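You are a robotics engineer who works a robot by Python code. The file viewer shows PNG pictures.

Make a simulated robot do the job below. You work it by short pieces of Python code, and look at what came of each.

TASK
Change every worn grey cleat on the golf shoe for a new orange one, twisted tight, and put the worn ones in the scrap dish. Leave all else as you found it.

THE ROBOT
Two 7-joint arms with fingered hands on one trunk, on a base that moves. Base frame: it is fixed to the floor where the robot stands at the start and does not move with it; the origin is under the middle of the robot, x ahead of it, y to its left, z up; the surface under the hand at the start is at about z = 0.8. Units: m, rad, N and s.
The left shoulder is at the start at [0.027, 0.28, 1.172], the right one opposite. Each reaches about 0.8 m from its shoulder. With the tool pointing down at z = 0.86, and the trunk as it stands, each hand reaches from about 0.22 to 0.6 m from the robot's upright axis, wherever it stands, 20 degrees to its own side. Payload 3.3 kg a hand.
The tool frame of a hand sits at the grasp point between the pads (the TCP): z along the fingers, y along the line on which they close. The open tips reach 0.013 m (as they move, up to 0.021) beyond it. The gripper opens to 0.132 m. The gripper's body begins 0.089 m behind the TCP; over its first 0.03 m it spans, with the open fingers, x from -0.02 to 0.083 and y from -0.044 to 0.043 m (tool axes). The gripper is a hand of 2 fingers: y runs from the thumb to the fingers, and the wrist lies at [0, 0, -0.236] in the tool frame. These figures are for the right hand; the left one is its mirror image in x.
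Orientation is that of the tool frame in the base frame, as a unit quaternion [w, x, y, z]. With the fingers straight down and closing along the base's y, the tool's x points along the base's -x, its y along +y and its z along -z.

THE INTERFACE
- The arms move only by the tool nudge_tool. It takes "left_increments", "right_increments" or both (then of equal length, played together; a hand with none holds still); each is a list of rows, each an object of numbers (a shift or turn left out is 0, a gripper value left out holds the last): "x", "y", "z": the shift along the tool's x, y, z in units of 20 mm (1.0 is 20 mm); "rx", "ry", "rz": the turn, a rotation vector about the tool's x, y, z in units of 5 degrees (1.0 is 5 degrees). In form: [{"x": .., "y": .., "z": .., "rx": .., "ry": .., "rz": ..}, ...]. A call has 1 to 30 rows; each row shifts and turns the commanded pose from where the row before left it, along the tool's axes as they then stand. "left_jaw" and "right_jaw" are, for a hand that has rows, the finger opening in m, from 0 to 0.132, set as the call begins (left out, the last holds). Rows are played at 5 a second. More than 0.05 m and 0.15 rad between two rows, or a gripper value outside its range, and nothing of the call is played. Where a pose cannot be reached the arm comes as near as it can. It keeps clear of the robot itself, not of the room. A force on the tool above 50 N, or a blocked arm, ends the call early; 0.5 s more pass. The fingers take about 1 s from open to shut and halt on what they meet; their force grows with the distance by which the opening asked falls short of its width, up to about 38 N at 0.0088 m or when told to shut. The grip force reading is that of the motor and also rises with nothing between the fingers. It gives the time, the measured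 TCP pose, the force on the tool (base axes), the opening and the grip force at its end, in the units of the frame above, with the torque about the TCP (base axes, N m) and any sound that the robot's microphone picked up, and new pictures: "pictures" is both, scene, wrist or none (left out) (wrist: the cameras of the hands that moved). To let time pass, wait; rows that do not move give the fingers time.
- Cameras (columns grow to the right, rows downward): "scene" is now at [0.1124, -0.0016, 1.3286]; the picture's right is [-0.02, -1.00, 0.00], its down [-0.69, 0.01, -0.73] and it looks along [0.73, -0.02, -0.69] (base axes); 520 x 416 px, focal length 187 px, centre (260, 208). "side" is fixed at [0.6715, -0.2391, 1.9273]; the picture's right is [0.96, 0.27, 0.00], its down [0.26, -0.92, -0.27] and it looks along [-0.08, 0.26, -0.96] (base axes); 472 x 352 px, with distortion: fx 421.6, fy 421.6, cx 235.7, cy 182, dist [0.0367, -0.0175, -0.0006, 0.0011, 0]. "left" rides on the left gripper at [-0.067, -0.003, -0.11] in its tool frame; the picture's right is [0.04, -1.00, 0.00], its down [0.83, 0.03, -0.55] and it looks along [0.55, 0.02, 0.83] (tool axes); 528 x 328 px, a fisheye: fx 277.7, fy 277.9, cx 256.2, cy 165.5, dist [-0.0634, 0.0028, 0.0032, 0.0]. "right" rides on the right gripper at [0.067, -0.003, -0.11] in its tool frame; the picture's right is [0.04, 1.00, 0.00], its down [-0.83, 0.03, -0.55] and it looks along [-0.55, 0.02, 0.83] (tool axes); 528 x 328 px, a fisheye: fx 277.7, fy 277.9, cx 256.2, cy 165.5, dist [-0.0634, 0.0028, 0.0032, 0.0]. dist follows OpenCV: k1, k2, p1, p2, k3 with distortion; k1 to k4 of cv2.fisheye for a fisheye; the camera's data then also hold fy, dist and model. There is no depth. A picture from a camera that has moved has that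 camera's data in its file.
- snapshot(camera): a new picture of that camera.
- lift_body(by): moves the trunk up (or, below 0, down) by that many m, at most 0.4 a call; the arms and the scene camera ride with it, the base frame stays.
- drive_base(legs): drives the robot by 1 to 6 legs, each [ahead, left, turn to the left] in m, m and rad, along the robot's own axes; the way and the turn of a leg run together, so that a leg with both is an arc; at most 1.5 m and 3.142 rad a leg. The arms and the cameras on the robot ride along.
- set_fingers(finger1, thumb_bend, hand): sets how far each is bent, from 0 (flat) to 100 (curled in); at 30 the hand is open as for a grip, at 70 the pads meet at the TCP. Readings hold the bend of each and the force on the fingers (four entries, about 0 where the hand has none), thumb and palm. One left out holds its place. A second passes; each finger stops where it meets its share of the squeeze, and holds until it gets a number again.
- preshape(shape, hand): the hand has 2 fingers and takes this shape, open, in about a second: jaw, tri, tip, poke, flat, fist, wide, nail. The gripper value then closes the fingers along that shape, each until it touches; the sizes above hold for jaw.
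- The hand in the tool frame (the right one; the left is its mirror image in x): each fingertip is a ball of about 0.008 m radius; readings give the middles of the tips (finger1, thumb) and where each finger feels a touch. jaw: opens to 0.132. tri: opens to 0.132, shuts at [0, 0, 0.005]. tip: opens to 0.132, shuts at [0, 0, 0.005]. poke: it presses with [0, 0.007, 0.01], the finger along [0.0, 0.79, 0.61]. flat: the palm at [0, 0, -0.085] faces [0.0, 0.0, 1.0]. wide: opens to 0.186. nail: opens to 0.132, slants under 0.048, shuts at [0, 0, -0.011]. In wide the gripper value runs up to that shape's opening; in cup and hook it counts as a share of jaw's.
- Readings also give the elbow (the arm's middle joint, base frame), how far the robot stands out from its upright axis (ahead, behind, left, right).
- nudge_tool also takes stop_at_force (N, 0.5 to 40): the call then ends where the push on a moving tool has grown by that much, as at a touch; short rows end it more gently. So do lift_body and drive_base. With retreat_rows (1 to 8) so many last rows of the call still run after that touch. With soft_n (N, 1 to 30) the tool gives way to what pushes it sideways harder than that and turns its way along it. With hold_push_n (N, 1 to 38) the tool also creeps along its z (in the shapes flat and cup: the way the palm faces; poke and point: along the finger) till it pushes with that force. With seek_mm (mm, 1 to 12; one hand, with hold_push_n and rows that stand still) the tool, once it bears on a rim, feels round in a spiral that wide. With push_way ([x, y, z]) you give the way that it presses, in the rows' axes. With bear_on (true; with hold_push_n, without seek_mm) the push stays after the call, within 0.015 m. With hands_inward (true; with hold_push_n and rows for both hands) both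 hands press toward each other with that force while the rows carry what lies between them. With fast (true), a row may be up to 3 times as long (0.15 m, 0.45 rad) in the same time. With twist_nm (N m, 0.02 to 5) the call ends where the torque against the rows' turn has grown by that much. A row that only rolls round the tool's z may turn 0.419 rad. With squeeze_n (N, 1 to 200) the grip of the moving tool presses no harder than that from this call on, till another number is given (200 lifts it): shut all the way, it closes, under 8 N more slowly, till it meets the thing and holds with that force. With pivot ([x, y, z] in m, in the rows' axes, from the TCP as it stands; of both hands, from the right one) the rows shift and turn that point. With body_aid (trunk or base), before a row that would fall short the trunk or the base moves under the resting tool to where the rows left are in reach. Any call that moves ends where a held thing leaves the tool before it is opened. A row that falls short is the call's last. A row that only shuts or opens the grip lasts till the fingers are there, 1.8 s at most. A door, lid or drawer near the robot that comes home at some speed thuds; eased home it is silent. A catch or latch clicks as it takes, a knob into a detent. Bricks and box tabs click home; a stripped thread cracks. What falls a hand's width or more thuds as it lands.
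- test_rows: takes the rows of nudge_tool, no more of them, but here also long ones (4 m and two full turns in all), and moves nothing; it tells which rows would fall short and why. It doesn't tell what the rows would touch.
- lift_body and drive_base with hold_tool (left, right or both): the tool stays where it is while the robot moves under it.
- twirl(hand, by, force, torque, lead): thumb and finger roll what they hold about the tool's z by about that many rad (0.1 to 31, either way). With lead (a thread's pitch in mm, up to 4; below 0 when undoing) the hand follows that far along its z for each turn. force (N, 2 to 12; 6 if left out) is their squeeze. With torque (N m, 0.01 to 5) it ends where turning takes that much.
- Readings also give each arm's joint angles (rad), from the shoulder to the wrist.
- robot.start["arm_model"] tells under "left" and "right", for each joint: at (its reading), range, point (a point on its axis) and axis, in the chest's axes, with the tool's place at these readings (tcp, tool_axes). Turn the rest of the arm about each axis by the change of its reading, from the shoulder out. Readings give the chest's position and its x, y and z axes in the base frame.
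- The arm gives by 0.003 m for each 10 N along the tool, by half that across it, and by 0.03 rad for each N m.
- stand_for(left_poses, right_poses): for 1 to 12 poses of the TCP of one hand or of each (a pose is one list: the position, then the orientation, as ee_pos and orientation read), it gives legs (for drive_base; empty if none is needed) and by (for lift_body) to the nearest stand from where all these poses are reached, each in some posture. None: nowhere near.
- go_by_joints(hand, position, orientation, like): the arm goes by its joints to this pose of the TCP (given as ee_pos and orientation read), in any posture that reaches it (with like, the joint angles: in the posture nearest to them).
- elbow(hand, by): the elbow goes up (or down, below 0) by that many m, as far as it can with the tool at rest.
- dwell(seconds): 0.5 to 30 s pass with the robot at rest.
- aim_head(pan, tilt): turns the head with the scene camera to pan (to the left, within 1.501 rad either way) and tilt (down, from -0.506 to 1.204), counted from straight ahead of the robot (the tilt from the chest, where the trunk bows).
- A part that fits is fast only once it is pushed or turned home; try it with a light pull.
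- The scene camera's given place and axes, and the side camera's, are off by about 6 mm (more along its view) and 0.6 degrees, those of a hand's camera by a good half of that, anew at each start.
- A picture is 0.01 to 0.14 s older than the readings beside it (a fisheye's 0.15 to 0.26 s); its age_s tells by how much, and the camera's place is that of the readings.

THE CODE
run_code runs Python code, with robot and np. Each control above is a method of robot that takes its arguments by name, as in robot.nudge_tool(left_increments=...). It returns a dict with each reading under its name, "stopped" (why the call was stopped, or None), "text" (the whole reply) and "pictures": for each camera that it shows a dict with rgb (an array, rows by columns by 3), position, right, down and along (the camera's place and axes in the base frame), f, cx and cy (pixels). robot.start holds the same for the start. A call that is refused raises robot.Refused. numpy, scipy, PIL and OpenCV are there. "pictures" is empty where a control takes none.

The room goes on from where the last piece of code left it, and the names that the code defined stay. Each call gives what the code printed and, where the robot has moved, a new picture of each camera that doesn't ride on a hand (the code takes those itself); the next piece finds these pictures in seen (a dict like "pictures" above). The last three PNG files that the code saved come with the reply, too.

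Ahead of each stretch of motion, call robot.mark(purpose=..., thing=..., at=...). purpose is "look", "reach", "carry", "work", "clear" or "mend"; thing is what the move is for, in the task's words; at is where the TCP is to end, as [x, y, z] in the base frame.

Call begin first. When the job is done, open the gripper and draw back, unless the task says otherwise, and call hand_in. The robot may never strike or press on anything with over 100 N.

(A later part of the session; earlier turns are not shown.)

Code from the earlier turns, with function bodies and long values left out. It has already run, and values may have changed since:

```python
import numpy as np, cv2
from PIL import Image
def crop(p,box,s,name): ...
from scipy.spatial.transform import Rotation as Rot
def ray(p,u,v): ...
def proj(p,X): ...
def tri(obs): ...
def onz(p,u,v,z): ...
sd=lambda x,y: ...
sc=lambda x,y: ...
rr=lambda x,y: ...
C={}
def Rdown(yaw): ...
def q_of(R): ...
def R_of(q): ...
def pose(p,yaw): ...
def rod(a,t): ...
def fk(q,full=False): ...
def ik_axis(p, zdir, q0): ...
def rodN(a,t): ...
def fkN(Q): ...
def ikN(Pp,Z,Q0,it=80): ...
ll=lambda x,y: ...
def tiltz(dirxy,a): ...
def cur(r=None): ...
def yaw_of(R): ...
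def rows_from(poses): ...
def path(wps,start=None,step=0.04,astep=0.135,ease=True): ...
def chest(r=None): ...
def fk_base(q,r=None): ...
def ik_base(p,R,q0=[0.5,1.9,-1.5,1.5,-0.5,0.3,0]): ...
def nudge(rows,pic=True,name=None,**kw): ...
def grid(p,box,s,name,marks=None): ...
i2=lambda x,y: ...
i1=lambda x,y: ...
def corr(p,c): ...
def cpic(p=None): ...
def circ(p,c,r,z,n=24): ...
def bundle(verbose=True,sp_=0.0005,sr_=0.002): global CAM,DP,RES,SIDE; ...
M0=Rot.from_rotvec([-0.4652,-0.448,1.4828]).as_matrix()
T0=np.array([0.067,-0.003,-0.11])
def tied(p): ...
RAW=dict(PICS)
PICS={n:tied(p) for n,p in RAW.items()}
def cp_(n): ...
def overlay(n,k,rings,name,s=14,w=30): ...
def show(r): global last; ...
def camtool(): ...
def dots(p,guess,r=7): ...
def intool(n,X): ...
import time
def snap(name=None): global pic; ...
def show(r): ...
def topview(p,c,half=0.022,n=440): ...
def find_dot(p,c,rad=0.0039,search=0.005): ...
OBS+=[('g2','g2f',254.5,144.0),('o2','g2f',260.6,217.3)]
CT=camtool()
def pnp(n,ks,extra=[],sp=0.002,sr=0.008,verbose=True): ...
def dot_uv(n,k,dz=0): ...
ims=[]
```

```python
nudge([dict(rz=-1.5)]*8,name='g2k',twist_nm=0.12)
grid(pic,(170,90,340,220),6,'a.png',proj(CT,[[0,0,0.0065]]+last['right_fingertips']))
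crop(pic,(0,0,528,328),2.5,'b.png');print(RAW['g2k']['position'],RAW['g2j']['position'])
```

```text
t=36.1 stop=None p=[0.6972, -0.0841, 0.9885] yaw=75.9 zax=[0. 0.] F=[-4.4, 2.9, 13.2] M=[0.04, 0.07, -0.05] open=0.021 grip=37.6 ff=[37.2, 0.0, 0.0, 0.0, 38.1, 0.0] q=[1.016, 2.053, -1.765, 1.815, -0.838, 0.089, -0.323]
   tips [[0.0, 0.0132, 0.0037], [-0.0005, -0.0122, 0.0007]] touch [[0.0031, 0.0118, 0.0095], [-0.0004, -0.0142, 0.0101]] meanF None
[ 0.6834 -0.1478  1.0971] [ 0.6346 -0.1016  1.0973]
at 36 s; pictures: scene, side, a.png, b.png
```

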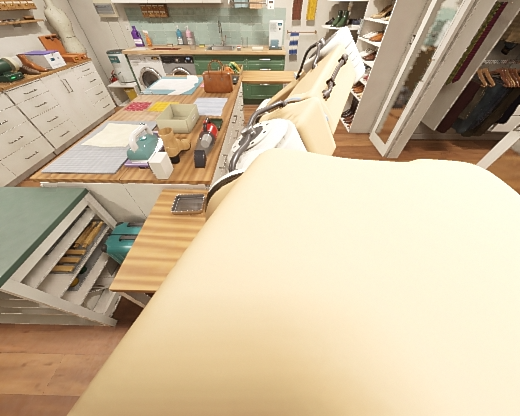

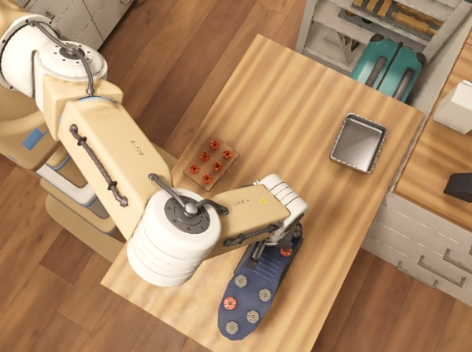

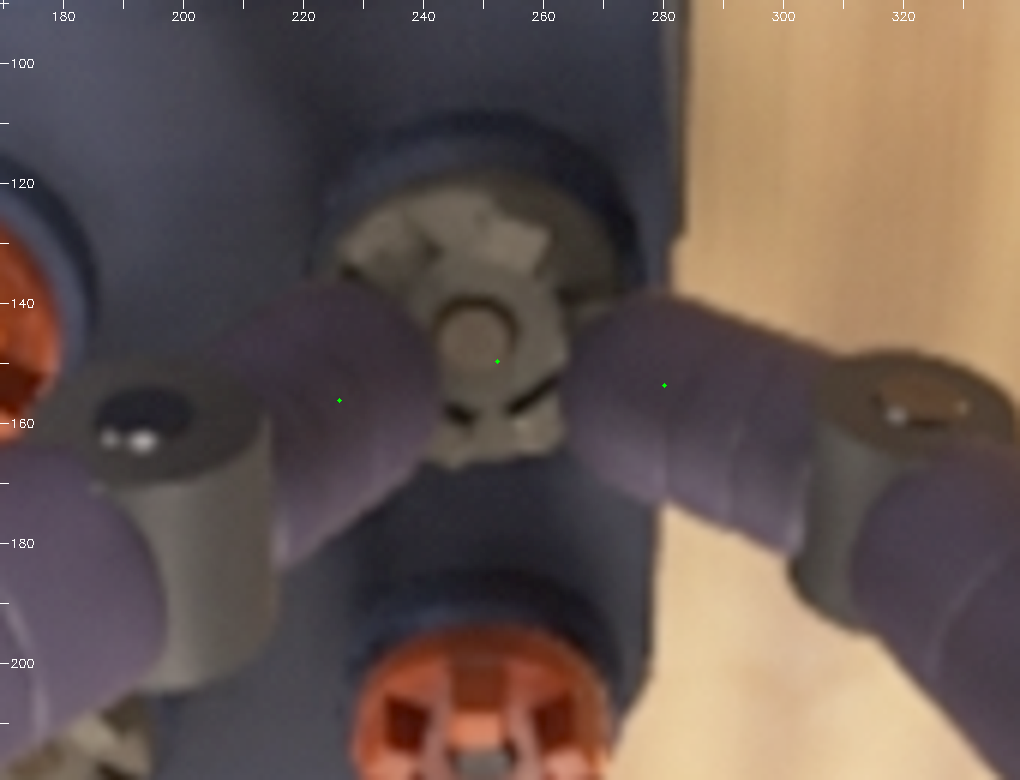

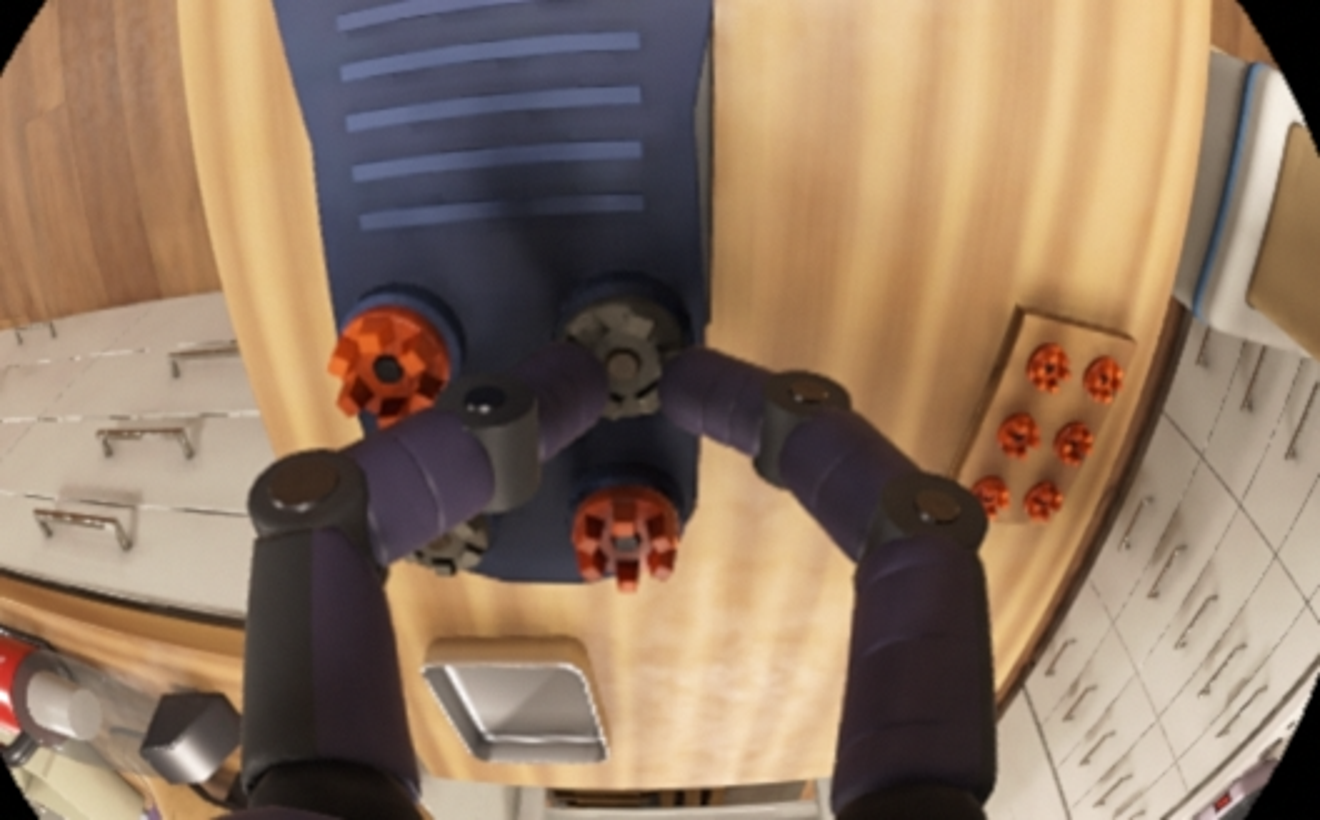

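```python
robot.mark(purpose='mend',thing='worn grey cleat: take it at the rim again',at=[0.6985,-0.0855,0.982])
nudge([{},{}],name='g2l',right_jaw=0.034)
uv=dot_uv('g2l','g2');print(uv,onz(CT,*uv,0.0066).round(4),RAW['g2l']['position'])
grid(pic,(170,90,340,220),6,'a.png',proj(CT,[[0,0,0.0065]]+last['right_fingertips']))
```

```text
t=38.3 stop=None p=[0.6963, -0.084, 0.9875] yaw=76.2 zax=[-0.007  0.002] F=[0.6, 0.5, -0.2] M=[0.0, -0.01, -0.02] open=0.0324 grip=0.1 ff=[0.0, 0.0, 0.0, 0.0, 0.0, 0.1] q=[1.012, 2.058, -1.754, 1.826, -0.846, 0.091, -0.323]
   tips [[0.0004, 0.0252, 0.0047], [0.0003, -0.0248, 0.0051]] touch None meanF [-0.21, -0.05, 0.0]
[247.30085747 144.48704141] [ 0.0027 -0.0026  0.0066] [ 0.6848 -0.1473  1.0986]
at 38 s; pictures: scene, side, a.png
```

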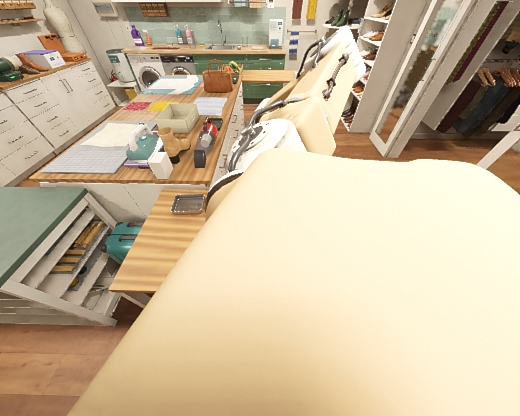

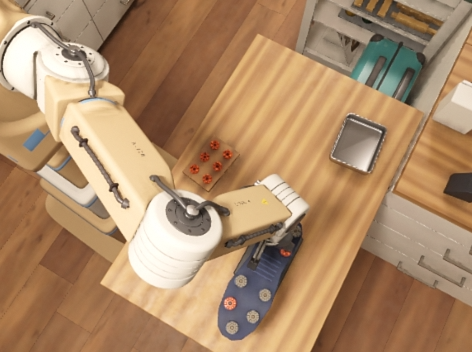

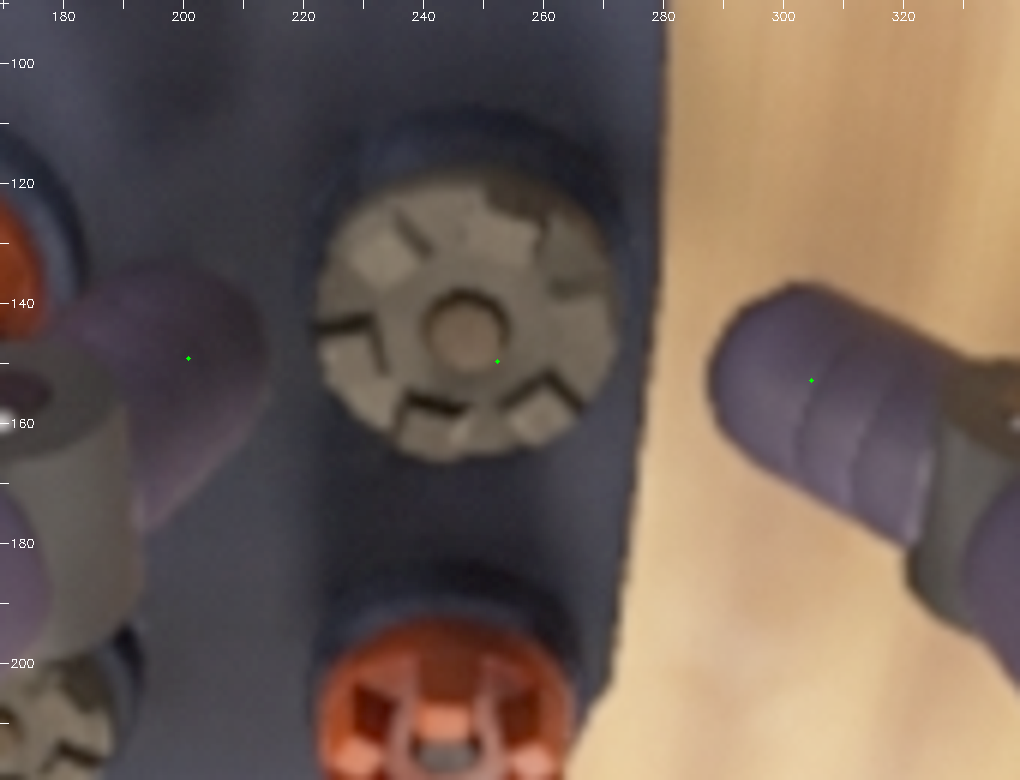

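```python
A=[];bb=[];names_=[n for n in RAW if n not in('h2',)]
for n in names_:
    t,R=RAW[n]['tcp'];A.append(np.c_[R.as_matrix()[:,:2],np.eye(3)]);bb.append(RAW[n]['position']-t-R.apply([0,0,-0.11]))
A=np.vstack(A);bb=np.concatenate(bb);sol=np.linalg.lstsq(A,bb,rcond=None)[0];print(sol.round(4),(A@sol-bb).reshape(-1,3).std(0))
for n in names_:
    t,R=RAW[n]['tcp'];M=np.array([RAW[n]['right'],RAW[n]['down'],RAW[n]['along']]).T
    Rh=Rot.from_matrix(M@M0.T)
    print(n,((Rh*R.inv()).as_rotvec()*1000).round(1),(RAW[n]['position']-Rh.apply([sol[0],sol[1],-0.11])-sol[2:]).round(4),t)
```

```text
[ 0.0662 -0.0029 -0.0001  0.0021 -0.    ] [0.00082397 0.00063749 0.00093818]
in1 [ 0.4 -1.5 -2.6] [0.7129 0.1194 1.0282] [0.712  0.1186 1.0271]
in2 [-0.7  0.9  3.5] [ 0.6904 -0.0887  1.059 ] [ 0.6909 -0.0888  1.059 ]
s0 [-0.5  0.4 -0.4] [ 0.4352 -0.143   1.1155] [ 0.4337 -0.1423  1.1143]
g2a [ 3.7 -1.8 -0.9] [ 0.6967 -0.0826  0.9802] [ 0.698  -0.0829  0.9794]
g2b [ 2.1 -2.6 -0.1] [ 0.6988 -0.0852  0.9792] [ 0.699  -0.0853  0.98  ]
g2c [ 2.  -2.6 -0.1] [ 0.6988 -0.0852  0.9792] [ 0.6989 -0.0853  0.98  ]
g2d [ 4.2 -1.7  0.3] [ 0.6979 -0.0845  0.9808] [ 0.6969 -0.085   0.982 ]
g2e [2.2 0.5 1.4] [ 0.698  -0.0844  0.9824] [ 0.6979 -0.0835  0.9812]
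g2f [-1.   0.8  1.2] [ 0.7005 -0.0863  0.9841] [ 0.7007 -0.0871  0.9834]
g2g [ 0.9 -0.  -1.6] [ 0.6991 -0.0844  0.982 ] [ 0.6992 -0.0843  0.9829]
g2h [3.  2.  1.6] [ 0.6991 -0.0852  0.9813] [ 0.6984 -0.0869  0.9824]
g2i [ 1.2 -0.   1.4] [ 0.6996 -0.083   0.9876] [ 0.6993 -0.0838  0.9879]
g2j [0.8 0.7 1.5] [ 0.6979 -0.0829  0.9875] [ 0.6996 -0.0828  0.9881]
g2k [1.5 0.9 2.2] [ 0.6965 -0.0848  0.9872] [ 0.6972 -0.0841  0.9885]
g2l [0.7 1.  3. ] [ 0.6968 -0.084   0.9887] [ 0.6963 -0.084   0.9875]
at 38 s; pictures: none, as the robot has not moved
```

```python
Bo=np.array([-0.0001,0.0021,0.0]);Ro=Rot.from_rotvec([0.0014,-0.0002,0.0008]);Tm=np.array([0.0662,-0.0029,-0.11])
def handpose(p):
    M=np.array([p['right'],p['down'],p['along']]).T
    Rh=Ro.inv()*Rot.from_matrix(M@M0.T);return np.array(p['position'])-Bo-Rh.apply(Tm),Rh
def tied(p):
    q=dict(p);t,R=handpose(p);q['tcp']=(t,R);q['position']=t+R.apply(T0);M=R.as_matrix()@M0
    q['right'],q['down'],q['along']=M.T;return q
PICS={n:tied(p) for n,p in RAW.items()}
OBS=[o for o in OBS if o[1]!='h2']
for n,ks in [('g2g',['g2']),('g2i',['g3','g5','g1']),('g2l',['g2'])]:
    for k in ks:
        uv=dot_uv(n,k);OBS.append((k,n,float(uv[0]),float(uv[1])))
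OBS+=[('o1','g2g',872/2.5-.5,299/2.5-.5),('o2','g2k',386/2.5-.5,368/2.5-.5)]
for k,xy in dict(n4=(1048,368),n1=(1104,380),n5=(1018,436),n2=(1074,443),n3=(1043,500)).items(): OBS.append((k,'g2k',xy[0]/2.5-.5,xy[1]/2.5-.5))
bundle(sp_=0.0003,sr_=0.0008)
CT=camtool()
for n in ['g2a','g2c','g2d','g2e','g2f','g2g','g2h','g2i','g2l']: print(n,intool(n,C['g2']).round(4),PICS[n]['tcp'][0].round(4))
```

```text
cam [  4.7  -3.    1.5 -15.9 -16.2   2.3] side [ -2.1 -13.4  16.8 -14.3   3.5  -1. ] rms 1.49 ft [-0.6 -0.7 -0.6  0.2  0.1  0.3 -0.8 -0.8]
g2a [ 0.3  1.7 -0.1 -2.   0.6 -0.4] {'g2': [-0.1, 0.1], 'o1': [-0.5, 0.3], 'o2': [0.5, 1.1], 'g1': [0.0, 0.4], 'g4': [-0.2, 0.3], 'g5': [1.3, 0.8]}
g2c [ 0.3 -0.4 -0.2  0.4  0.3 -0.1] {'g2': [-0.1, -0.2], 'o1': [0.1, -0.3], 'g1': [0.4, 0.0], 'g4': [0.2, -0.0]}
g2d [ 0.3  0.1 -0.1 -0.2  0.3 -0.1] {'g2': [-0.1, 0.0], 'o1': [0.2, -0.1], 'g1': [0.2, 0.1], 'g4': [0.2, 0.3]}
g2e [ 0.4 -0.2  0.1  0.2  0.4 -0.2] {'g2': [0.5, -0.1], 'o1': [-0.1, -0.2], 'g1': [-0.3, 0.0], 'g4': [0.5, 0.1]}
g2f [-0.2  0.3 -0.2 -0.3 -0.4  0.9] {'o1': [-0.1, 1.2], 'g3': [-0.4, -0.3], 'g5': [-0.6, -0.9], 'g6': [0.1, -0.1], 'g2': [-0.4, -0.3], 'o2': [0.7, 0.5]}
g2g [-0.4 -0.2 -0.   0.1 -0.3 -0.2] {'g2': [-0.2, 0.6], 'o1': [-0.3, -0.9]}
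g2i [-0.6 -0.8 -0.4  0.7 -1.1  1.2] {'g3': [-0.3, -1.1], 'g5': [-1.1, -0.8], 'g1': [-0.4, 0.5]}
g2k [-0.8  0.5  1.  -3.  -4.1  3.7] {'o2': [0.9, -1.8], 'n4': [-0.8, 1.1], 'n1': [-1.2, 1.9], 'n5': [-1.4, 0.9], 'n2': [-1.7, 1.7], 'n3': [-2.1, 1.4]}
g2l [ 0.2 -0.3 -0.   0.3  0.2  0. ] {'g2': [0.3, -0.4]}
h2 [-0.  0.  0.  0.  0.  0.] None
in1 [ 0.3 -0.2  0.3 -0.1  0.6  0.4] {'g1': [1.0, -0.0]}
in2 [ 0.5 -0.5 -0.2  3.2  3.2 -5. ] {'g3': [-0.3, 1.5], 'g4': [0.5, -0.4], 'g5': [0.1, 1.4], 'n4': [0.1, -1.5], 'n1': [-0.2, -1.8], 'n5': [0.7, -1.6], 'n2': [0.2, -2.2], 'n6': [0.1, -0.8], 'n3': [0.8, -2.2], 'g2': [0.4, 0.8], 'g1': [0.5, -0.4], 'o1': [0.1, 0.5], 'o2': [1.0, 0.5]}
s0 [  4.4  -0.3   2.4   2.6   5.2 -10.2] {'o1': [-0.5, -0.4], 'g2': [0.6, -0.2], 'o2': [0.4, 0.2], 'g3': [-0.3, 0.5], 'g4': [-0.2, -0.1], 'o3': [-0.1, -0.0], 'g5': [0.3, -0.3], 'g6': [-0.0, 0.2], 'n1': [-0.2, -0.2], 'n2': [0.1, 0.0], 'n3': [0.1, 0.1], 'n4': [-0.3, -0.1], 'n5': [-0.1, 0.1], 'n6': [0.4, 0.1]}
{'g1': [0.7562, -0.05, 0.9774], 'g2': [0.6987, -0.085, 0.9766], 'g3': [0.6689, -0.1882, 0.9782], 'g4': [0.7253, -0.2025, 0.9784], 'g5': [0.7119, -0.2515, 0.9796], 'g6': [0.6764, -0.2847, 0.9797], 'n1': [0.468, 0.0675, 0.8194], 'n2': [0.4847, 0.1075, 0.8206], 'n3': [0.5013, 0.1479, 0.821], 'n4': [0.5093, 0.0513, 0.8185], 'n5': [0.5262, 0.0914, 0.8204], 'n6': [0.5442, 0.1348, 0.8168], 'o1': [0.7112, -0.0385, 0.9768], 'o2': [0.7461, -0.0964, 0.9784], 'o3': [0.6589, -0.2385, 0.9808]}
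g2a [-0.0013  0.0002  0.0048] [ 0.6966 -0.0829  0.9803]
g2c [-0.     -0.0001  0.0026] [ 0.6987 -0.0855  0.9793]
g2d [-0.0007  0.0003  0.0044] [ 0.6978 -0.0847  0.9808]
g2e [-0.0007  0.      0.0056] [ 0.698  -0.0847  0.9825]
g2f [0.0024 0.0011 0.0078] [ 0.7004 -0.0865  0.9841]
g2g [-0.0001 -0.0001  0.0053] [ 0.699  -0.0846  0.982 ]
g2h [0.0006 0.0002 0.0047] [ 0.6991 -0.0855  0.9813]
g2i [-0.0003 -0.001   0.0108] [ 0.6996 -0.0833  0.9876]
g2l [-0.     -0.0023  0.0118] [ 0.6969 -0.0842  0.9886]
at 38 s; pictures: none, as the robot has not moved
```

```python
def cur(r=None):
    if r is not None: return np.array(r['right_ee_pos']),R_of(r['right_orientation'])
    return HP
def snap(name=None,wait=0.3):
    global pic,HP
    time.sleep(wait)
    p=robot.snapshot(camera='right')['pictures']['right'];p['tcp']=cur(last);p['ft']=last['right_fingertips']
    pic=tied(p);HP=pic['tcp']
    if name: PICS[name]=pic;RAW[name]=p
    print('   hand',HP[0].round(4),'yaw %.1f'%np.degrees(yaw_of(HP[1])),HP[1].as_matrix()[:2,2].round(3))
    return pic
def nudge(rows,name=None,wait=0.3,**kw):
    r=robot.nudge_tool(right_increments=rows,pictures='none',**kw);show(r);snap(name,wait);return r
CAM=np.array([1.8,-1.3,0.9,-2.7,3.2,1.3])/1000
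OBS=[o for o in OBS if o[1]!='g2k']
bundle(verbose=False,sp_=0.0005,sr_=0.002);CT=camtool();print((CAM*1000).round(1))
for n in ['g2g','g2h','g2l']: print(n,intool(n,C['g2']).round(4))
HP=PICS['g2l']['tcp']
d=intool('g2l',C['g2'])-intool('g2g',C['g2'])*[0,0,1];print(d)
nudge([dict(x=d[0]/0.04,y=d[1]/0.04,z=0.0074/0.04)]*2,name='g2m')
print(dot_uv('g2m','g2'))
nudge([{}]*5,name='g2n',right_jaw=0.0,squeeze_n=18)
grid(pic,(170,90,340,220),6,'a.png',proj(CT,[[0,0,0.0065]]+last['right_fingertips']))
```

```text
[ 1.8 -2.   0.3 -7.8  5.3  4.2]
g2g [-0.     -0.0001  0.0053]
g2h [0.0009 0.0003 0.0047]
g2l [-0.     -0.0023  0.0119]
[-4.74951845e-05 -2.29365158e-03  6.58371266e-03]
t=39.2 stop=None p=[0.6993, -0.0848, 0.9779] yaw=75.8 zax=[ 0.015 -0.006] F=[-2.9, -0.7, 11.5] M=[-0.06, -0.35, -0.02] open=0.0335 grip=0.1 ff=[0.0, 0.1, 0.0, 0.0, 12.5, 0.0] q=[1.016, 2.03, -1.799, 1.805, -0.803, 0.059, -0.314]
   tips [[0.0004, 0.0252, 0.0047], [-0.0003, -0.023, 0.0038]] touch [None, [-0.0011, -0.0321, 0.0022]] meanF None
   hand [ 0.6989 -0.0872  0.9779] yaw 75.8 [ 0.013 -0.01 ]
[254.36474452 157.92419902]
t=40.7 stop=None p=[0.7007, -0.0871, 0.9792] yaw=75.6 zax=[ 0.008 -0.007] F=[0.5, -1.2, 9.5] M=[0.02, 0.0, -0.11] open=0.0291 grip=11.3 ff=[15.4, 0.0, 0.0, 0.0, 17.2, 0.1] q=[1.014, 2.028, -1.798, 1.798, -0.805, 0.068, -0.316]
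   tips [[0.0002, 0.024, 0.0046], [0.0009, -0.0166, 0.0028]] touch [[0.0041, 0.0224, 0.013], [-0.0009, -0.0122, 0.0069]] meanF [0.05, -1.19, 11.66]
   hand [ 0.7007 -0.0882  0.9775] yaw 75.7 [ 0.009 -0.009]
at 41 s; pictures: scene, side, a.png
```

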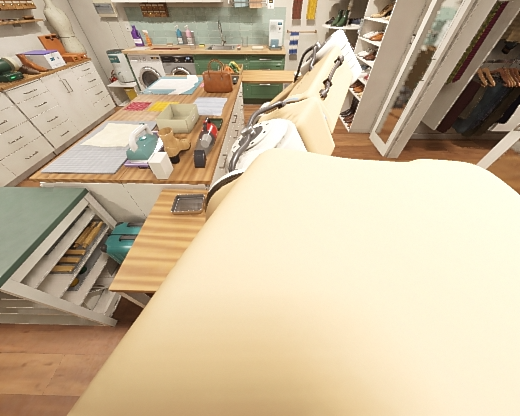

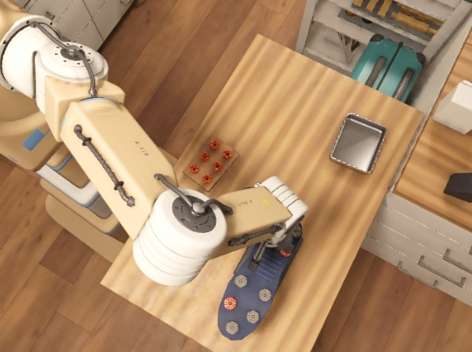

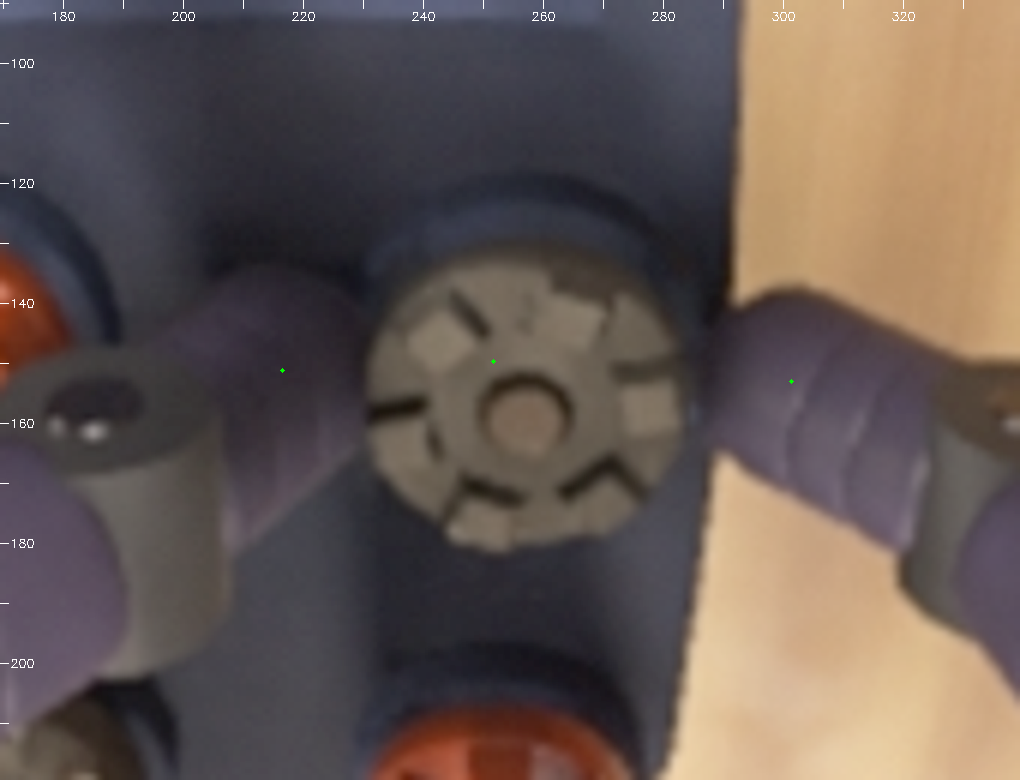

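```python
nudge([dict(y=0.0023/0.04,z=-0.0074/0.04)]*2+[{}],name='g2o',right_jaw=0.032)
uv=dot_uv('g2o','g2');print(uv,onz(CT,*uv,HP[0][2]-0.9767).round(4))
grid(pic,(170,90,340,220),6,'a.png',proj(CT,[[0,0,0.0053]]+last['right_fingertips']))
```

```text
t=41.8 stop=None p=[0.6982, -0.0844, 0.9809] yaw=75.9 zax=[ 0.006 -0.008] F=[1.0, -0.6, -1.0] M=[0.0, 0.01, 0.01] open=0.0293 grip=0.0 ff=[0.0, 0.1, 0.0, 0.1, 1.5, 0.0] q=[1.011, 2.042, -1.78, 1.82, -0.819, 0.066, -0.311]
   tips [[0.0002, 0.0233, 0.0055], [-0.0003, -0.0189, 0.0028]] touch [None, [0.0003, -0.012, 0.0034]] meanF None
   hand [ 0.6993 -0.0867  0.9813] yaw 75.8 [ 0.005 -0.009]
[251.6573116  154.81485251] [-0.0017  0.      0.0046]
at 42 s; pictures: scene, side, a.png
```

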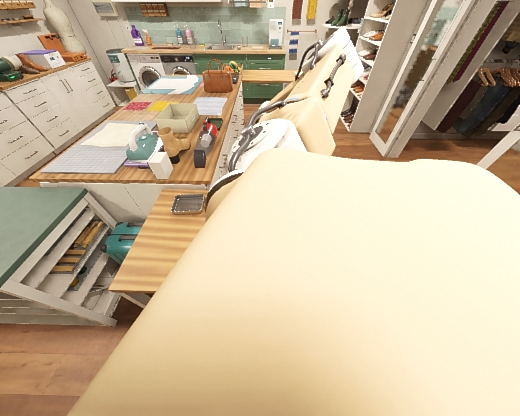

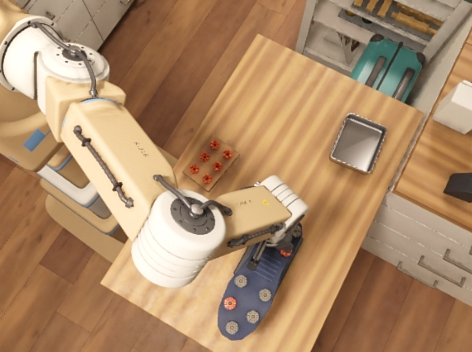

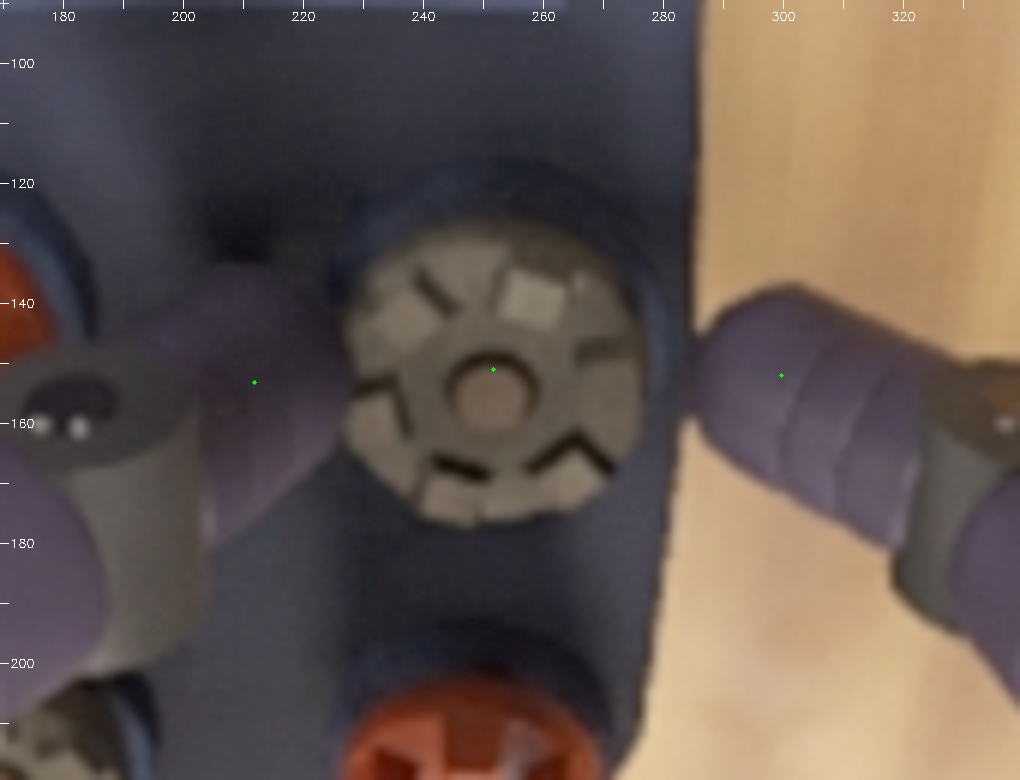

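```python
robot.mark(purpose='work',thing='worn grey cleat: draw it out of its socket',at=[0.699,-0.0855,1.0])
nudge([dict(x=-0.06)]+[{}]*5,name='g2p',right_jaw=0.0,squeeze_n=20)
if last['right_grip_force']>10:
    nudge([dict(z=-0.1)]*6,name='g2q',stop_at_force=5)
grid(pic,(170,90,340,220),6,'a.png',proj(CT,[[0,0,0.0053]]+last['right_fingertips']))
```

```text
t=43.2 stop=None p=[0.6982, -0.0841, 0.9831] yaw=75.9 zax=[ 0.002 -0.006] F=[-0.2, -0.6, 0.7] M=[0.03, 0.09, 0.0] open=0.0222 grip=20.1 ff=[20.3, 0.0, 0.1, 0.0, 17.0, 0.0] q=[1.009, 2.04, -1.775, 1.819, -0.826, 0.072, -0.309]
   tips [[0.0003, 0.0156, 0.0043], [-0.0003, -0.018, 0.0037]] touch [[0.0015, 0.0139, 0.0097], [0.0007, -0.0132, 0.0046]] meanF [-0.87, -0.13, 0.38]
   hand [ 0.6974 -0.0848  0.9834] yaw 75.9 [ 0.002 -0.005]
t=44.2 stop=stopped in row 3 (right hand): the force on the tool changed by as much as was asked; the commanded pose now lies on the row's line, as far along as the tool got p=[0.6983, -0.0841, 0.9836] yaw=75.9 zax=[ 0.002 -0.006] F=[-0.2, -0.4, 0.2] M=[0.04, 0.1, -0.01] open=0.0214 grip=20.0 ff=[17.9, 0.0, 0.0, 0.1, 15.5, 0.1] q=[1.007, 2.042, -1.772, 1.819, -0.826, 0.073, -0.311]
   tips [[-0.0007, 0.0168, 0.0054], [-0.0003, -0.018, 0.0037]] touch [[0.0011, 0.0137, 0.0091], [-0.0003, -0.0117, 0.0043]] meanF None
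   hand [ 0.6987 -0.0857  0.9835] yaw 76.0 [ 0.001 -0.006]
at 44 s; pictures: scene, side, a.png
```

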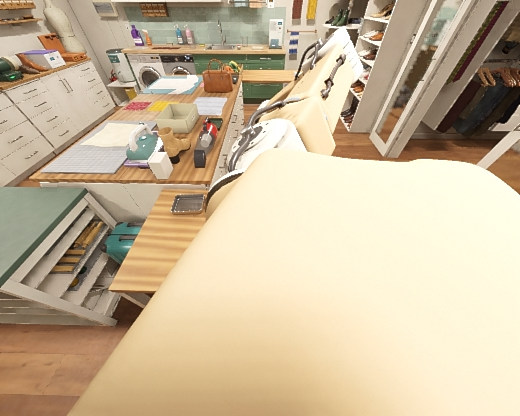

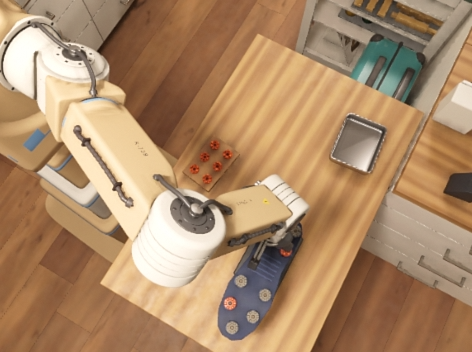

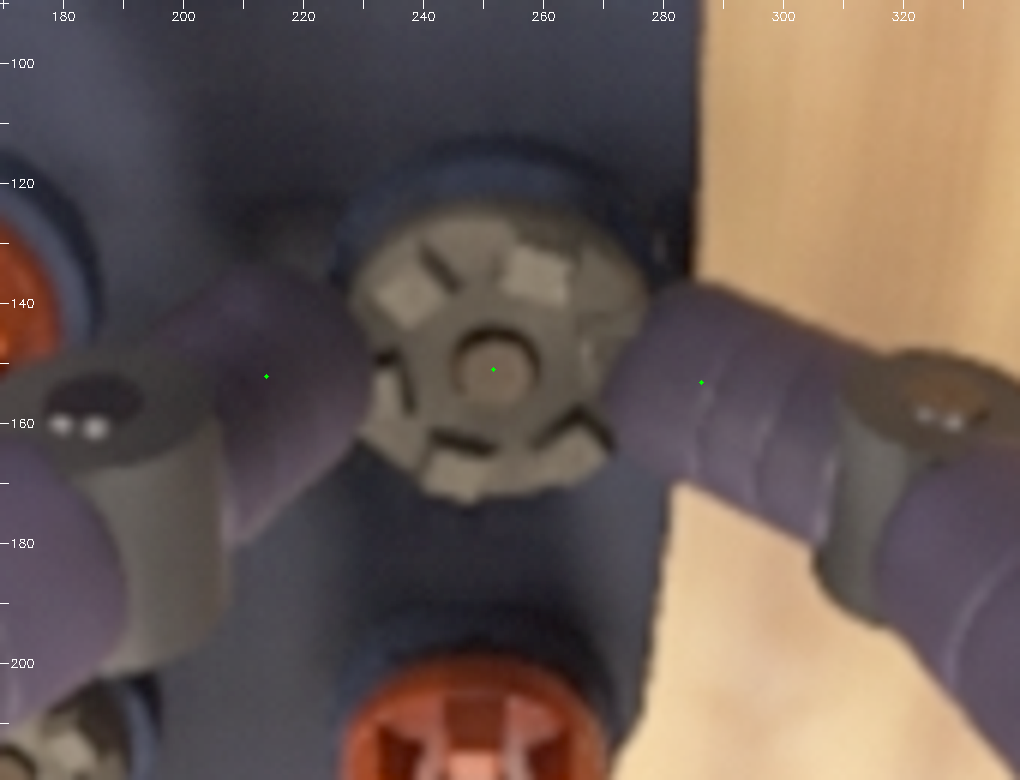

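```python
robot.mark(purpose='work',thing='worn grey cleat: unscrew it',at=[0.699,-0.0855,0.99])
nudge([dict(rz=-3)]*9+[dict(rz=-2)],name='g2r',hold_push_n=2,push_way=[0,0,-1])
grid(pic,(170,90,340,220),6,'a.png',proj(CT,[[0,0,0.0053]]+last['right_fingertips']))
crop(pic,(0,0,528,328),2.5,'b.png')
```

```text
t=46.7 stop=None p=[0.6974, -0.0849, 0.985] yaw=-138.9 zax=[ 0.007 -0.006] F=[-2.9, -0.7, 0.6] M=[-0.04, 0.01, -0.02] open=0.0196 grip=20.1 ff=[15.3, 0.0, 0.0, 0.0, 15.0, 0.1] q=[0.496, 2.032, -1.58, 1.857, -0.494, 0.143, -2.712]
   tips [[-0.0003, 0.0148, 0.004], [-0.0003, -0.018, 0.0037]] touch [[-0.0001, 0.0123, 0.0057], [-0.0001, -0.013, 0.0059]] meanF None
   hand [ 0.6999 -0.0853  0.9866] yaw -138.8 [ 0.006 -0.008]
at 47 s; pictures: scene, side, a.png, b.png
```

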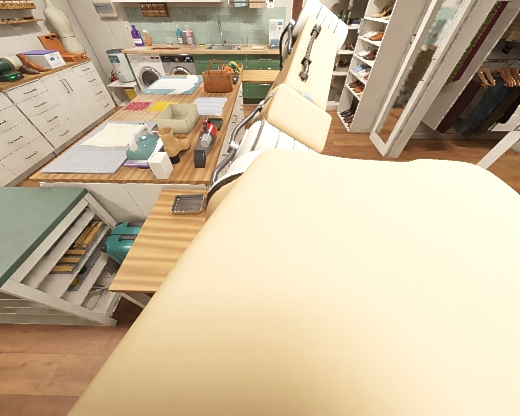

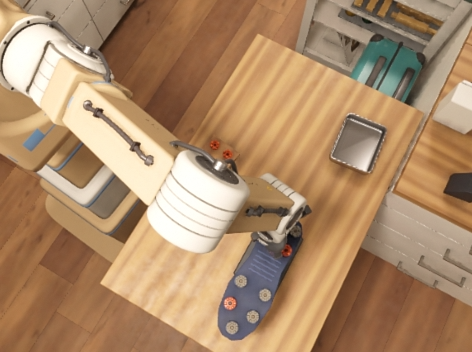

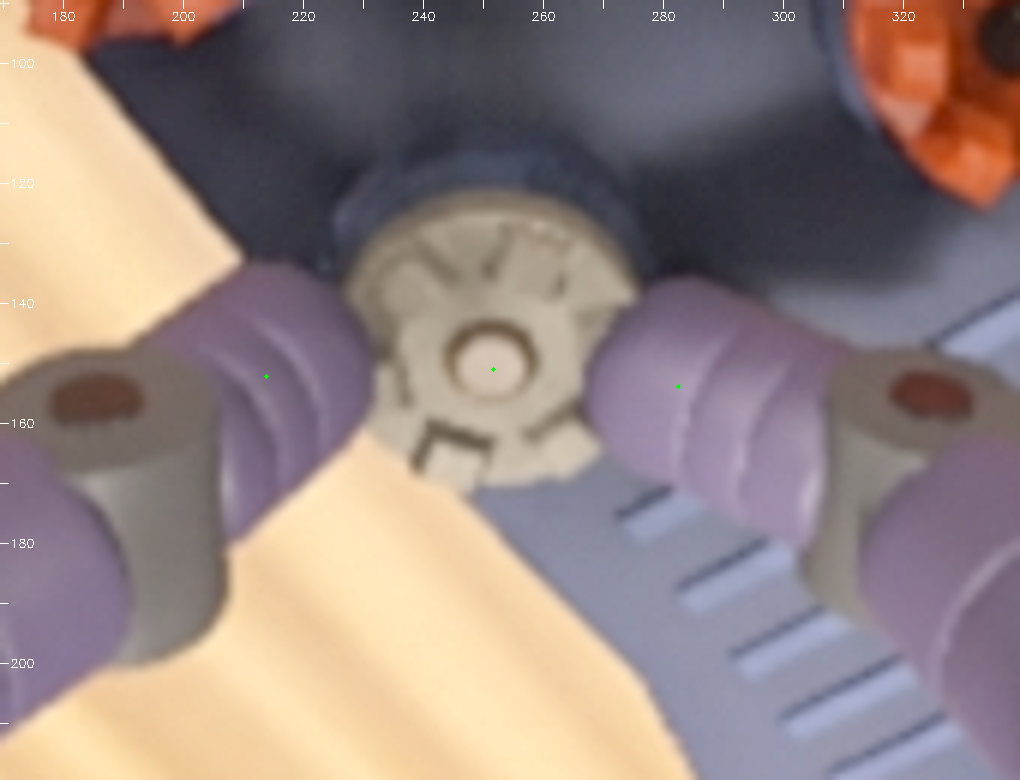

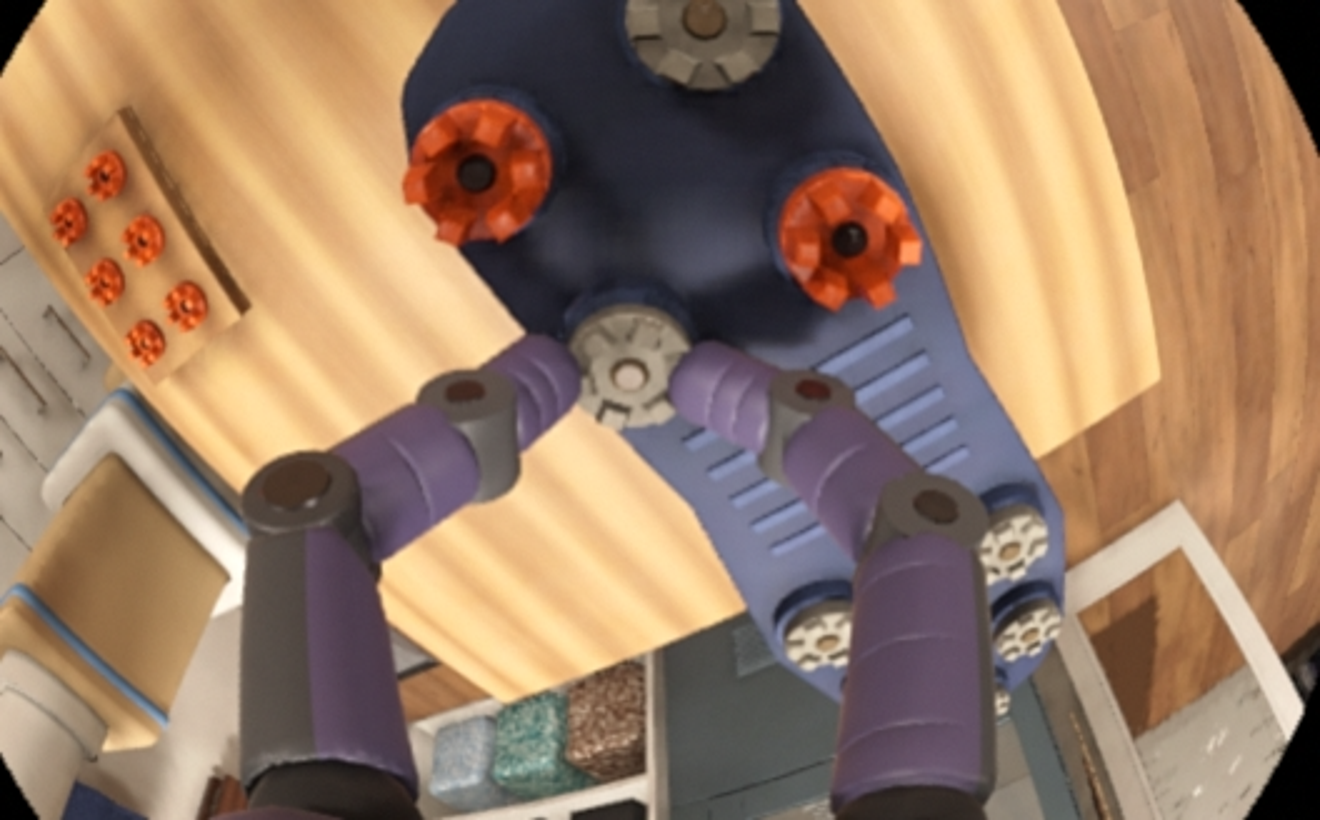

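```python
nudge([dict(z=-0.1)]*7,name='g2s',stop_at_force=3)
grid(pic,(170,90,340,220),6,'a.png',proj(CT,[[0,0,0.0053]]+last['right_fingertips']))
```

```text
t=47.6 stop=stopped in row 2 (right hand): the force on the tool changed by as much as was asked; the commanded pose now lies on the row's line, as far along as the tool got p=[0.6969, -0.0854, 0.9868] yaw=-138.7 zax=[ 0.004 -0.009] F=[-2.8, -1.9, 2.7] M=[0.02, 0.03, -0.05] open=0.0183 grip=19.9 ff=[17.6, 0.1, 0.0, 0.1, 17.9, 0.0] q=[0.492, 2.03, -1.574, 1.852, -0.499, 0.148, -2.716]
   tips [[-0.0003, 0.0148, 0.004], [-0.0002, -0.0168, 0.0036]] touch [[0.0001, 0.0127, 0.0059], [0.0003, -0.012, 0.006]] meanF None
   hand [ 0.6998 -0.0844  0.9855] yaw -138.6 [ 0.005 -0.009]
at 48 s; pictures: scene, side, a.png
```

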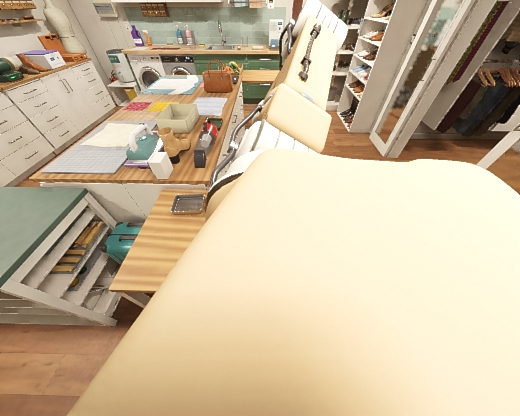

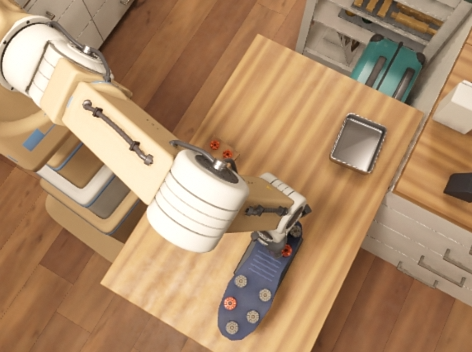

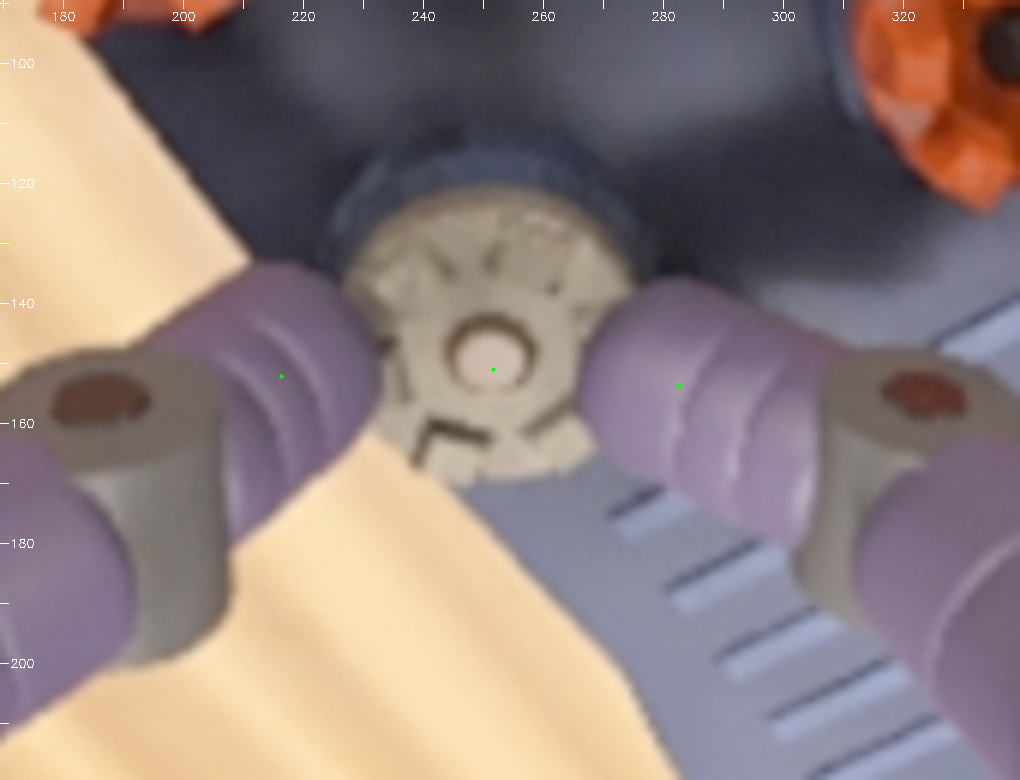

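```python
def height_on_axis(p,uv,xy):
    o,d=ray(p,*uv);t=((np.array(xy)-o[:2])@d[:2])/(d[:2]@d[:2]);X=o+t*d;return X[2],np.linalg.norm(X[:2]-xy)
for k,xy in dict(o1=(476,173),o2=(849,239),g1=(704,19),g3=(827,643),g4=(1011,550),g5=(1036,635)).items():
    uv=find_dot(cpic(PICS['g2r']),C[k])[0];print(k,uv.round(1),np.array(xy)/2.5-.5);OBS.append((k,'g2r',float(uv[0]),float(uv[1])))
for k,xy in dict(n6=(105,175),n3=(68,221),n5=(143,240),n2=(104,281),n4=(186,306),n1=(146,343)).items(): OBS.append((k,'g2r',xy[0]/2.5-.5,xy[1]/2.5-.5))
OBS=[o for o in OBS if not(o[0]=='g2' and o[1]=='g2l')]
bundle(sp_=0.0005,sr_=0.002);CT=camtool()
for n in ['g2g','g2h','g2i','g2k','g2l','g2o','g2q','g2r','g2s']:
    uv=dot_uv(n,'g2',0.001);print(n,uv.round(1),np.round(height_on_axis(cp_(n),uv,C['g2'][:2]),4))
ims=[]
for n in ['g2g','g2l','g2o','g2r']:
    t=PICS[n]['rgb'][100:180,212:292].astype(float);t=cv2.resize(t,(400,400),interpolation=cv2.INTER_CUBIC);ims.append((255*np.clip(t/120,0,1)**0.8).astype(np.uint8))
Image.fromarray(np.hstack(ims)).save('a.png')
```

```text
o1 [183.1  59.1] [189.9  68.7]
o2 [339.5  95. ] [339.1  95.1]
g1 [281.1  -5.6] [281.1   7.1]
g3 [330.6 256.6] [330.3 256.7]
g4 [403.4 220. ] [403.9 219.5]
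g5 [411.6 253.4] [413.9 253.5]
cam [ 3.6 -1.7  2.6 -7.1 -2.4 -1.7] side [  0.6 -15.2  17.4 -17.1   1.2  -8.1] rms 1.18 ft [-1.3 -0.7 -2.  -0.2 -0.6  0.2 -2.2 -1.2]
g2a [ 0.4  1.2 -0.6 -3.6  2.8 -1.7] {'g2': [0.2, -0.3], 'o1': [0.0, -0.2], 'o2': [-1.5, 1.7], 'g1': [0.8, -0.6], 'g4': [0.1, -0.1], 'g5': [1.1, 0.4]}
g2c [ 0.7 -0.8 -0.8  1.4  2.3 -1.3] {'g2': [-0.3, 0.0], 'o1': [0.0, -0.2], 'g1': [0.7, -0.4], 'g4': [0.1, 0.2]}
g2d [ 0.7 -0.4 -0.7  0.2  2.1 -1.4] {'g2': [-0.2, 0.1], 'o1': [0.1, -0.1], 'g1': [0.5, -0.4], 'g4': [0.1, 0.3]}
g2e [ 0.8 -0.6 -0.2  0.8  2.3 -1.8] {'g2': [0.3, 0.0], 'o1': [-0.2, -0.2], 'g1': [0.2, -0.3], 'g4': [0.3, 0.3]}
g2f [-0.3  0.5 -0.5 -0.9 -0.5  3.6] {'o1': [0.7, 0.7], 'g3': [-0.1, 0.1], 'g5': [-0.0, -0.6], 'g6': [0.2, -0.0], 'g2': [-0.2, -0.6], 'o2': [-0.6, 0.5]}
g2g [-0.1 -0.3 -0.3  0.5  0.1 -1.2] {'g2': [-0.1, 0.7], 'o1': [0.1, -0.8]}
g2i [-0.8 -0.5 -0.5  0.7 -3.   4. ] {'g3': [-0.0, -0.5], 'g5': [-0.4, -0.4], 'g1': [-0.3, 0.6]}
g2r [ 1.1  1.   2.9 -1.  -5.7  6.8] {'o1': [1.9, 1.3], 'o2': [-1.1, -2.1], 'g1': [0.3, 2.1], 'g3': [-0.7, -0.2], 'g4': [0.1, -0.1], 'g5': [0.4, 0.9], 'n6': [-0.1, -0.5], 'n3': [0.0, -0.3], 'n5': [-0.3, -0.4], 'n2': [-0.2, -0.2], 'n4': [-0.7, -0.4], 'n1': [-1.0, -0.3]}
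h2 [ 0.  0. -0. -0. -0.  0.] None
in1 [ 0.3  0.2  0.6 -1.5  2.2  0.1] {'g1': [0.6, 0.4]}
in2 [-0.7  0.3  0.4  1.6  1.8 -7.1] {'g3': [-0.3, 0.8], 'g4': [0.6, -0.7], 'g5': [0.5, 0.6], 'n4': [-0.1, -0.6], 'n1': [-0.4, -0.5], 'n5': [0.2, -0.4], 'n2': [-0.2, -0.5], 'n6': [0.4, -0.5], 'n3': [0.2, -0.3], 'g2': [-0.1, 0.4], 'g1': [-1.0, 0.2], 'o1': [0.4, 1.0], 'o2': [0.0, -0.4]}
s0 [ 4.5 -1.1  5.8 -9.2 -4.7 -2.4] {'o1': [0.5, -0.6], 'g2': [0.8, -0.6], 'o2': [0.5, 0.1], 'g3': [-0.8, 0.5], 'g4': [-0.0, -0.0], 'o3': [-0.2, -0.1], 'g5': [-0.0, -0.5], 'g6': [-0.3, 0.2], 'n1': [-0.3, 0.0], 'n2': [0.2, 0.1], 'n3': [0.3, 0.2], 'n4': [-0.6, 0.2], 'n5': [-0.3, 0.2], 'n6': [0.3, 0.3]}
{'g1': [0.7592, -0.0488, 0.9744], 'g2': [0.7, -0.0848, 0.9752], 'g3': [0.6711, -0.1885, 0.9763], 'g4': [0.7281, -0.2019, 0.976], 'g5': [0.7152, -0.2519, 0.9762], 'g6': [0.6792, -0.2847, 0.9768], 'n1': [0.4703, 0.0638, 0.8263], 'n2': [0.4867, 0.1042, 0.8266], 'n3': [0.503, 0.144, 0.8271], 'n4': [0.5107, 0.0478, 0.8255], 'n5': [0.5273, 0.0878, 0.8264], 'n6': [0.5436, 0.1279, 0.8267], 'o1': [0.7117, -0.0376, 0.9767], 'o2': [0.7466, -0.0964, 0.9779], 'o3': [0.6617, -0.2384, 0.978]}
g2g [251.6 150.6] [9.748e-01 1.000e-04]
g2h [251.9 149.8] [9.75e-01 4.00e-04]
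g2i [248.  144.9] [0.9749 0.001 ]
g2k [248.6 145.2] [0.975  0.0025]
g2l [247.2 144.4] [0.9772 0.0018]
g2o [251.4 154.7] [9.765e-01 9.000e-04]
g2q [252.1 150.8] [0.9764 0.0021]
g2r [251.3 149.6] [0.9838 0.0015]
g2s [251.3 149. ] [9.788e-01 2.000e-04]
at 48 s; pictures: a.png
```

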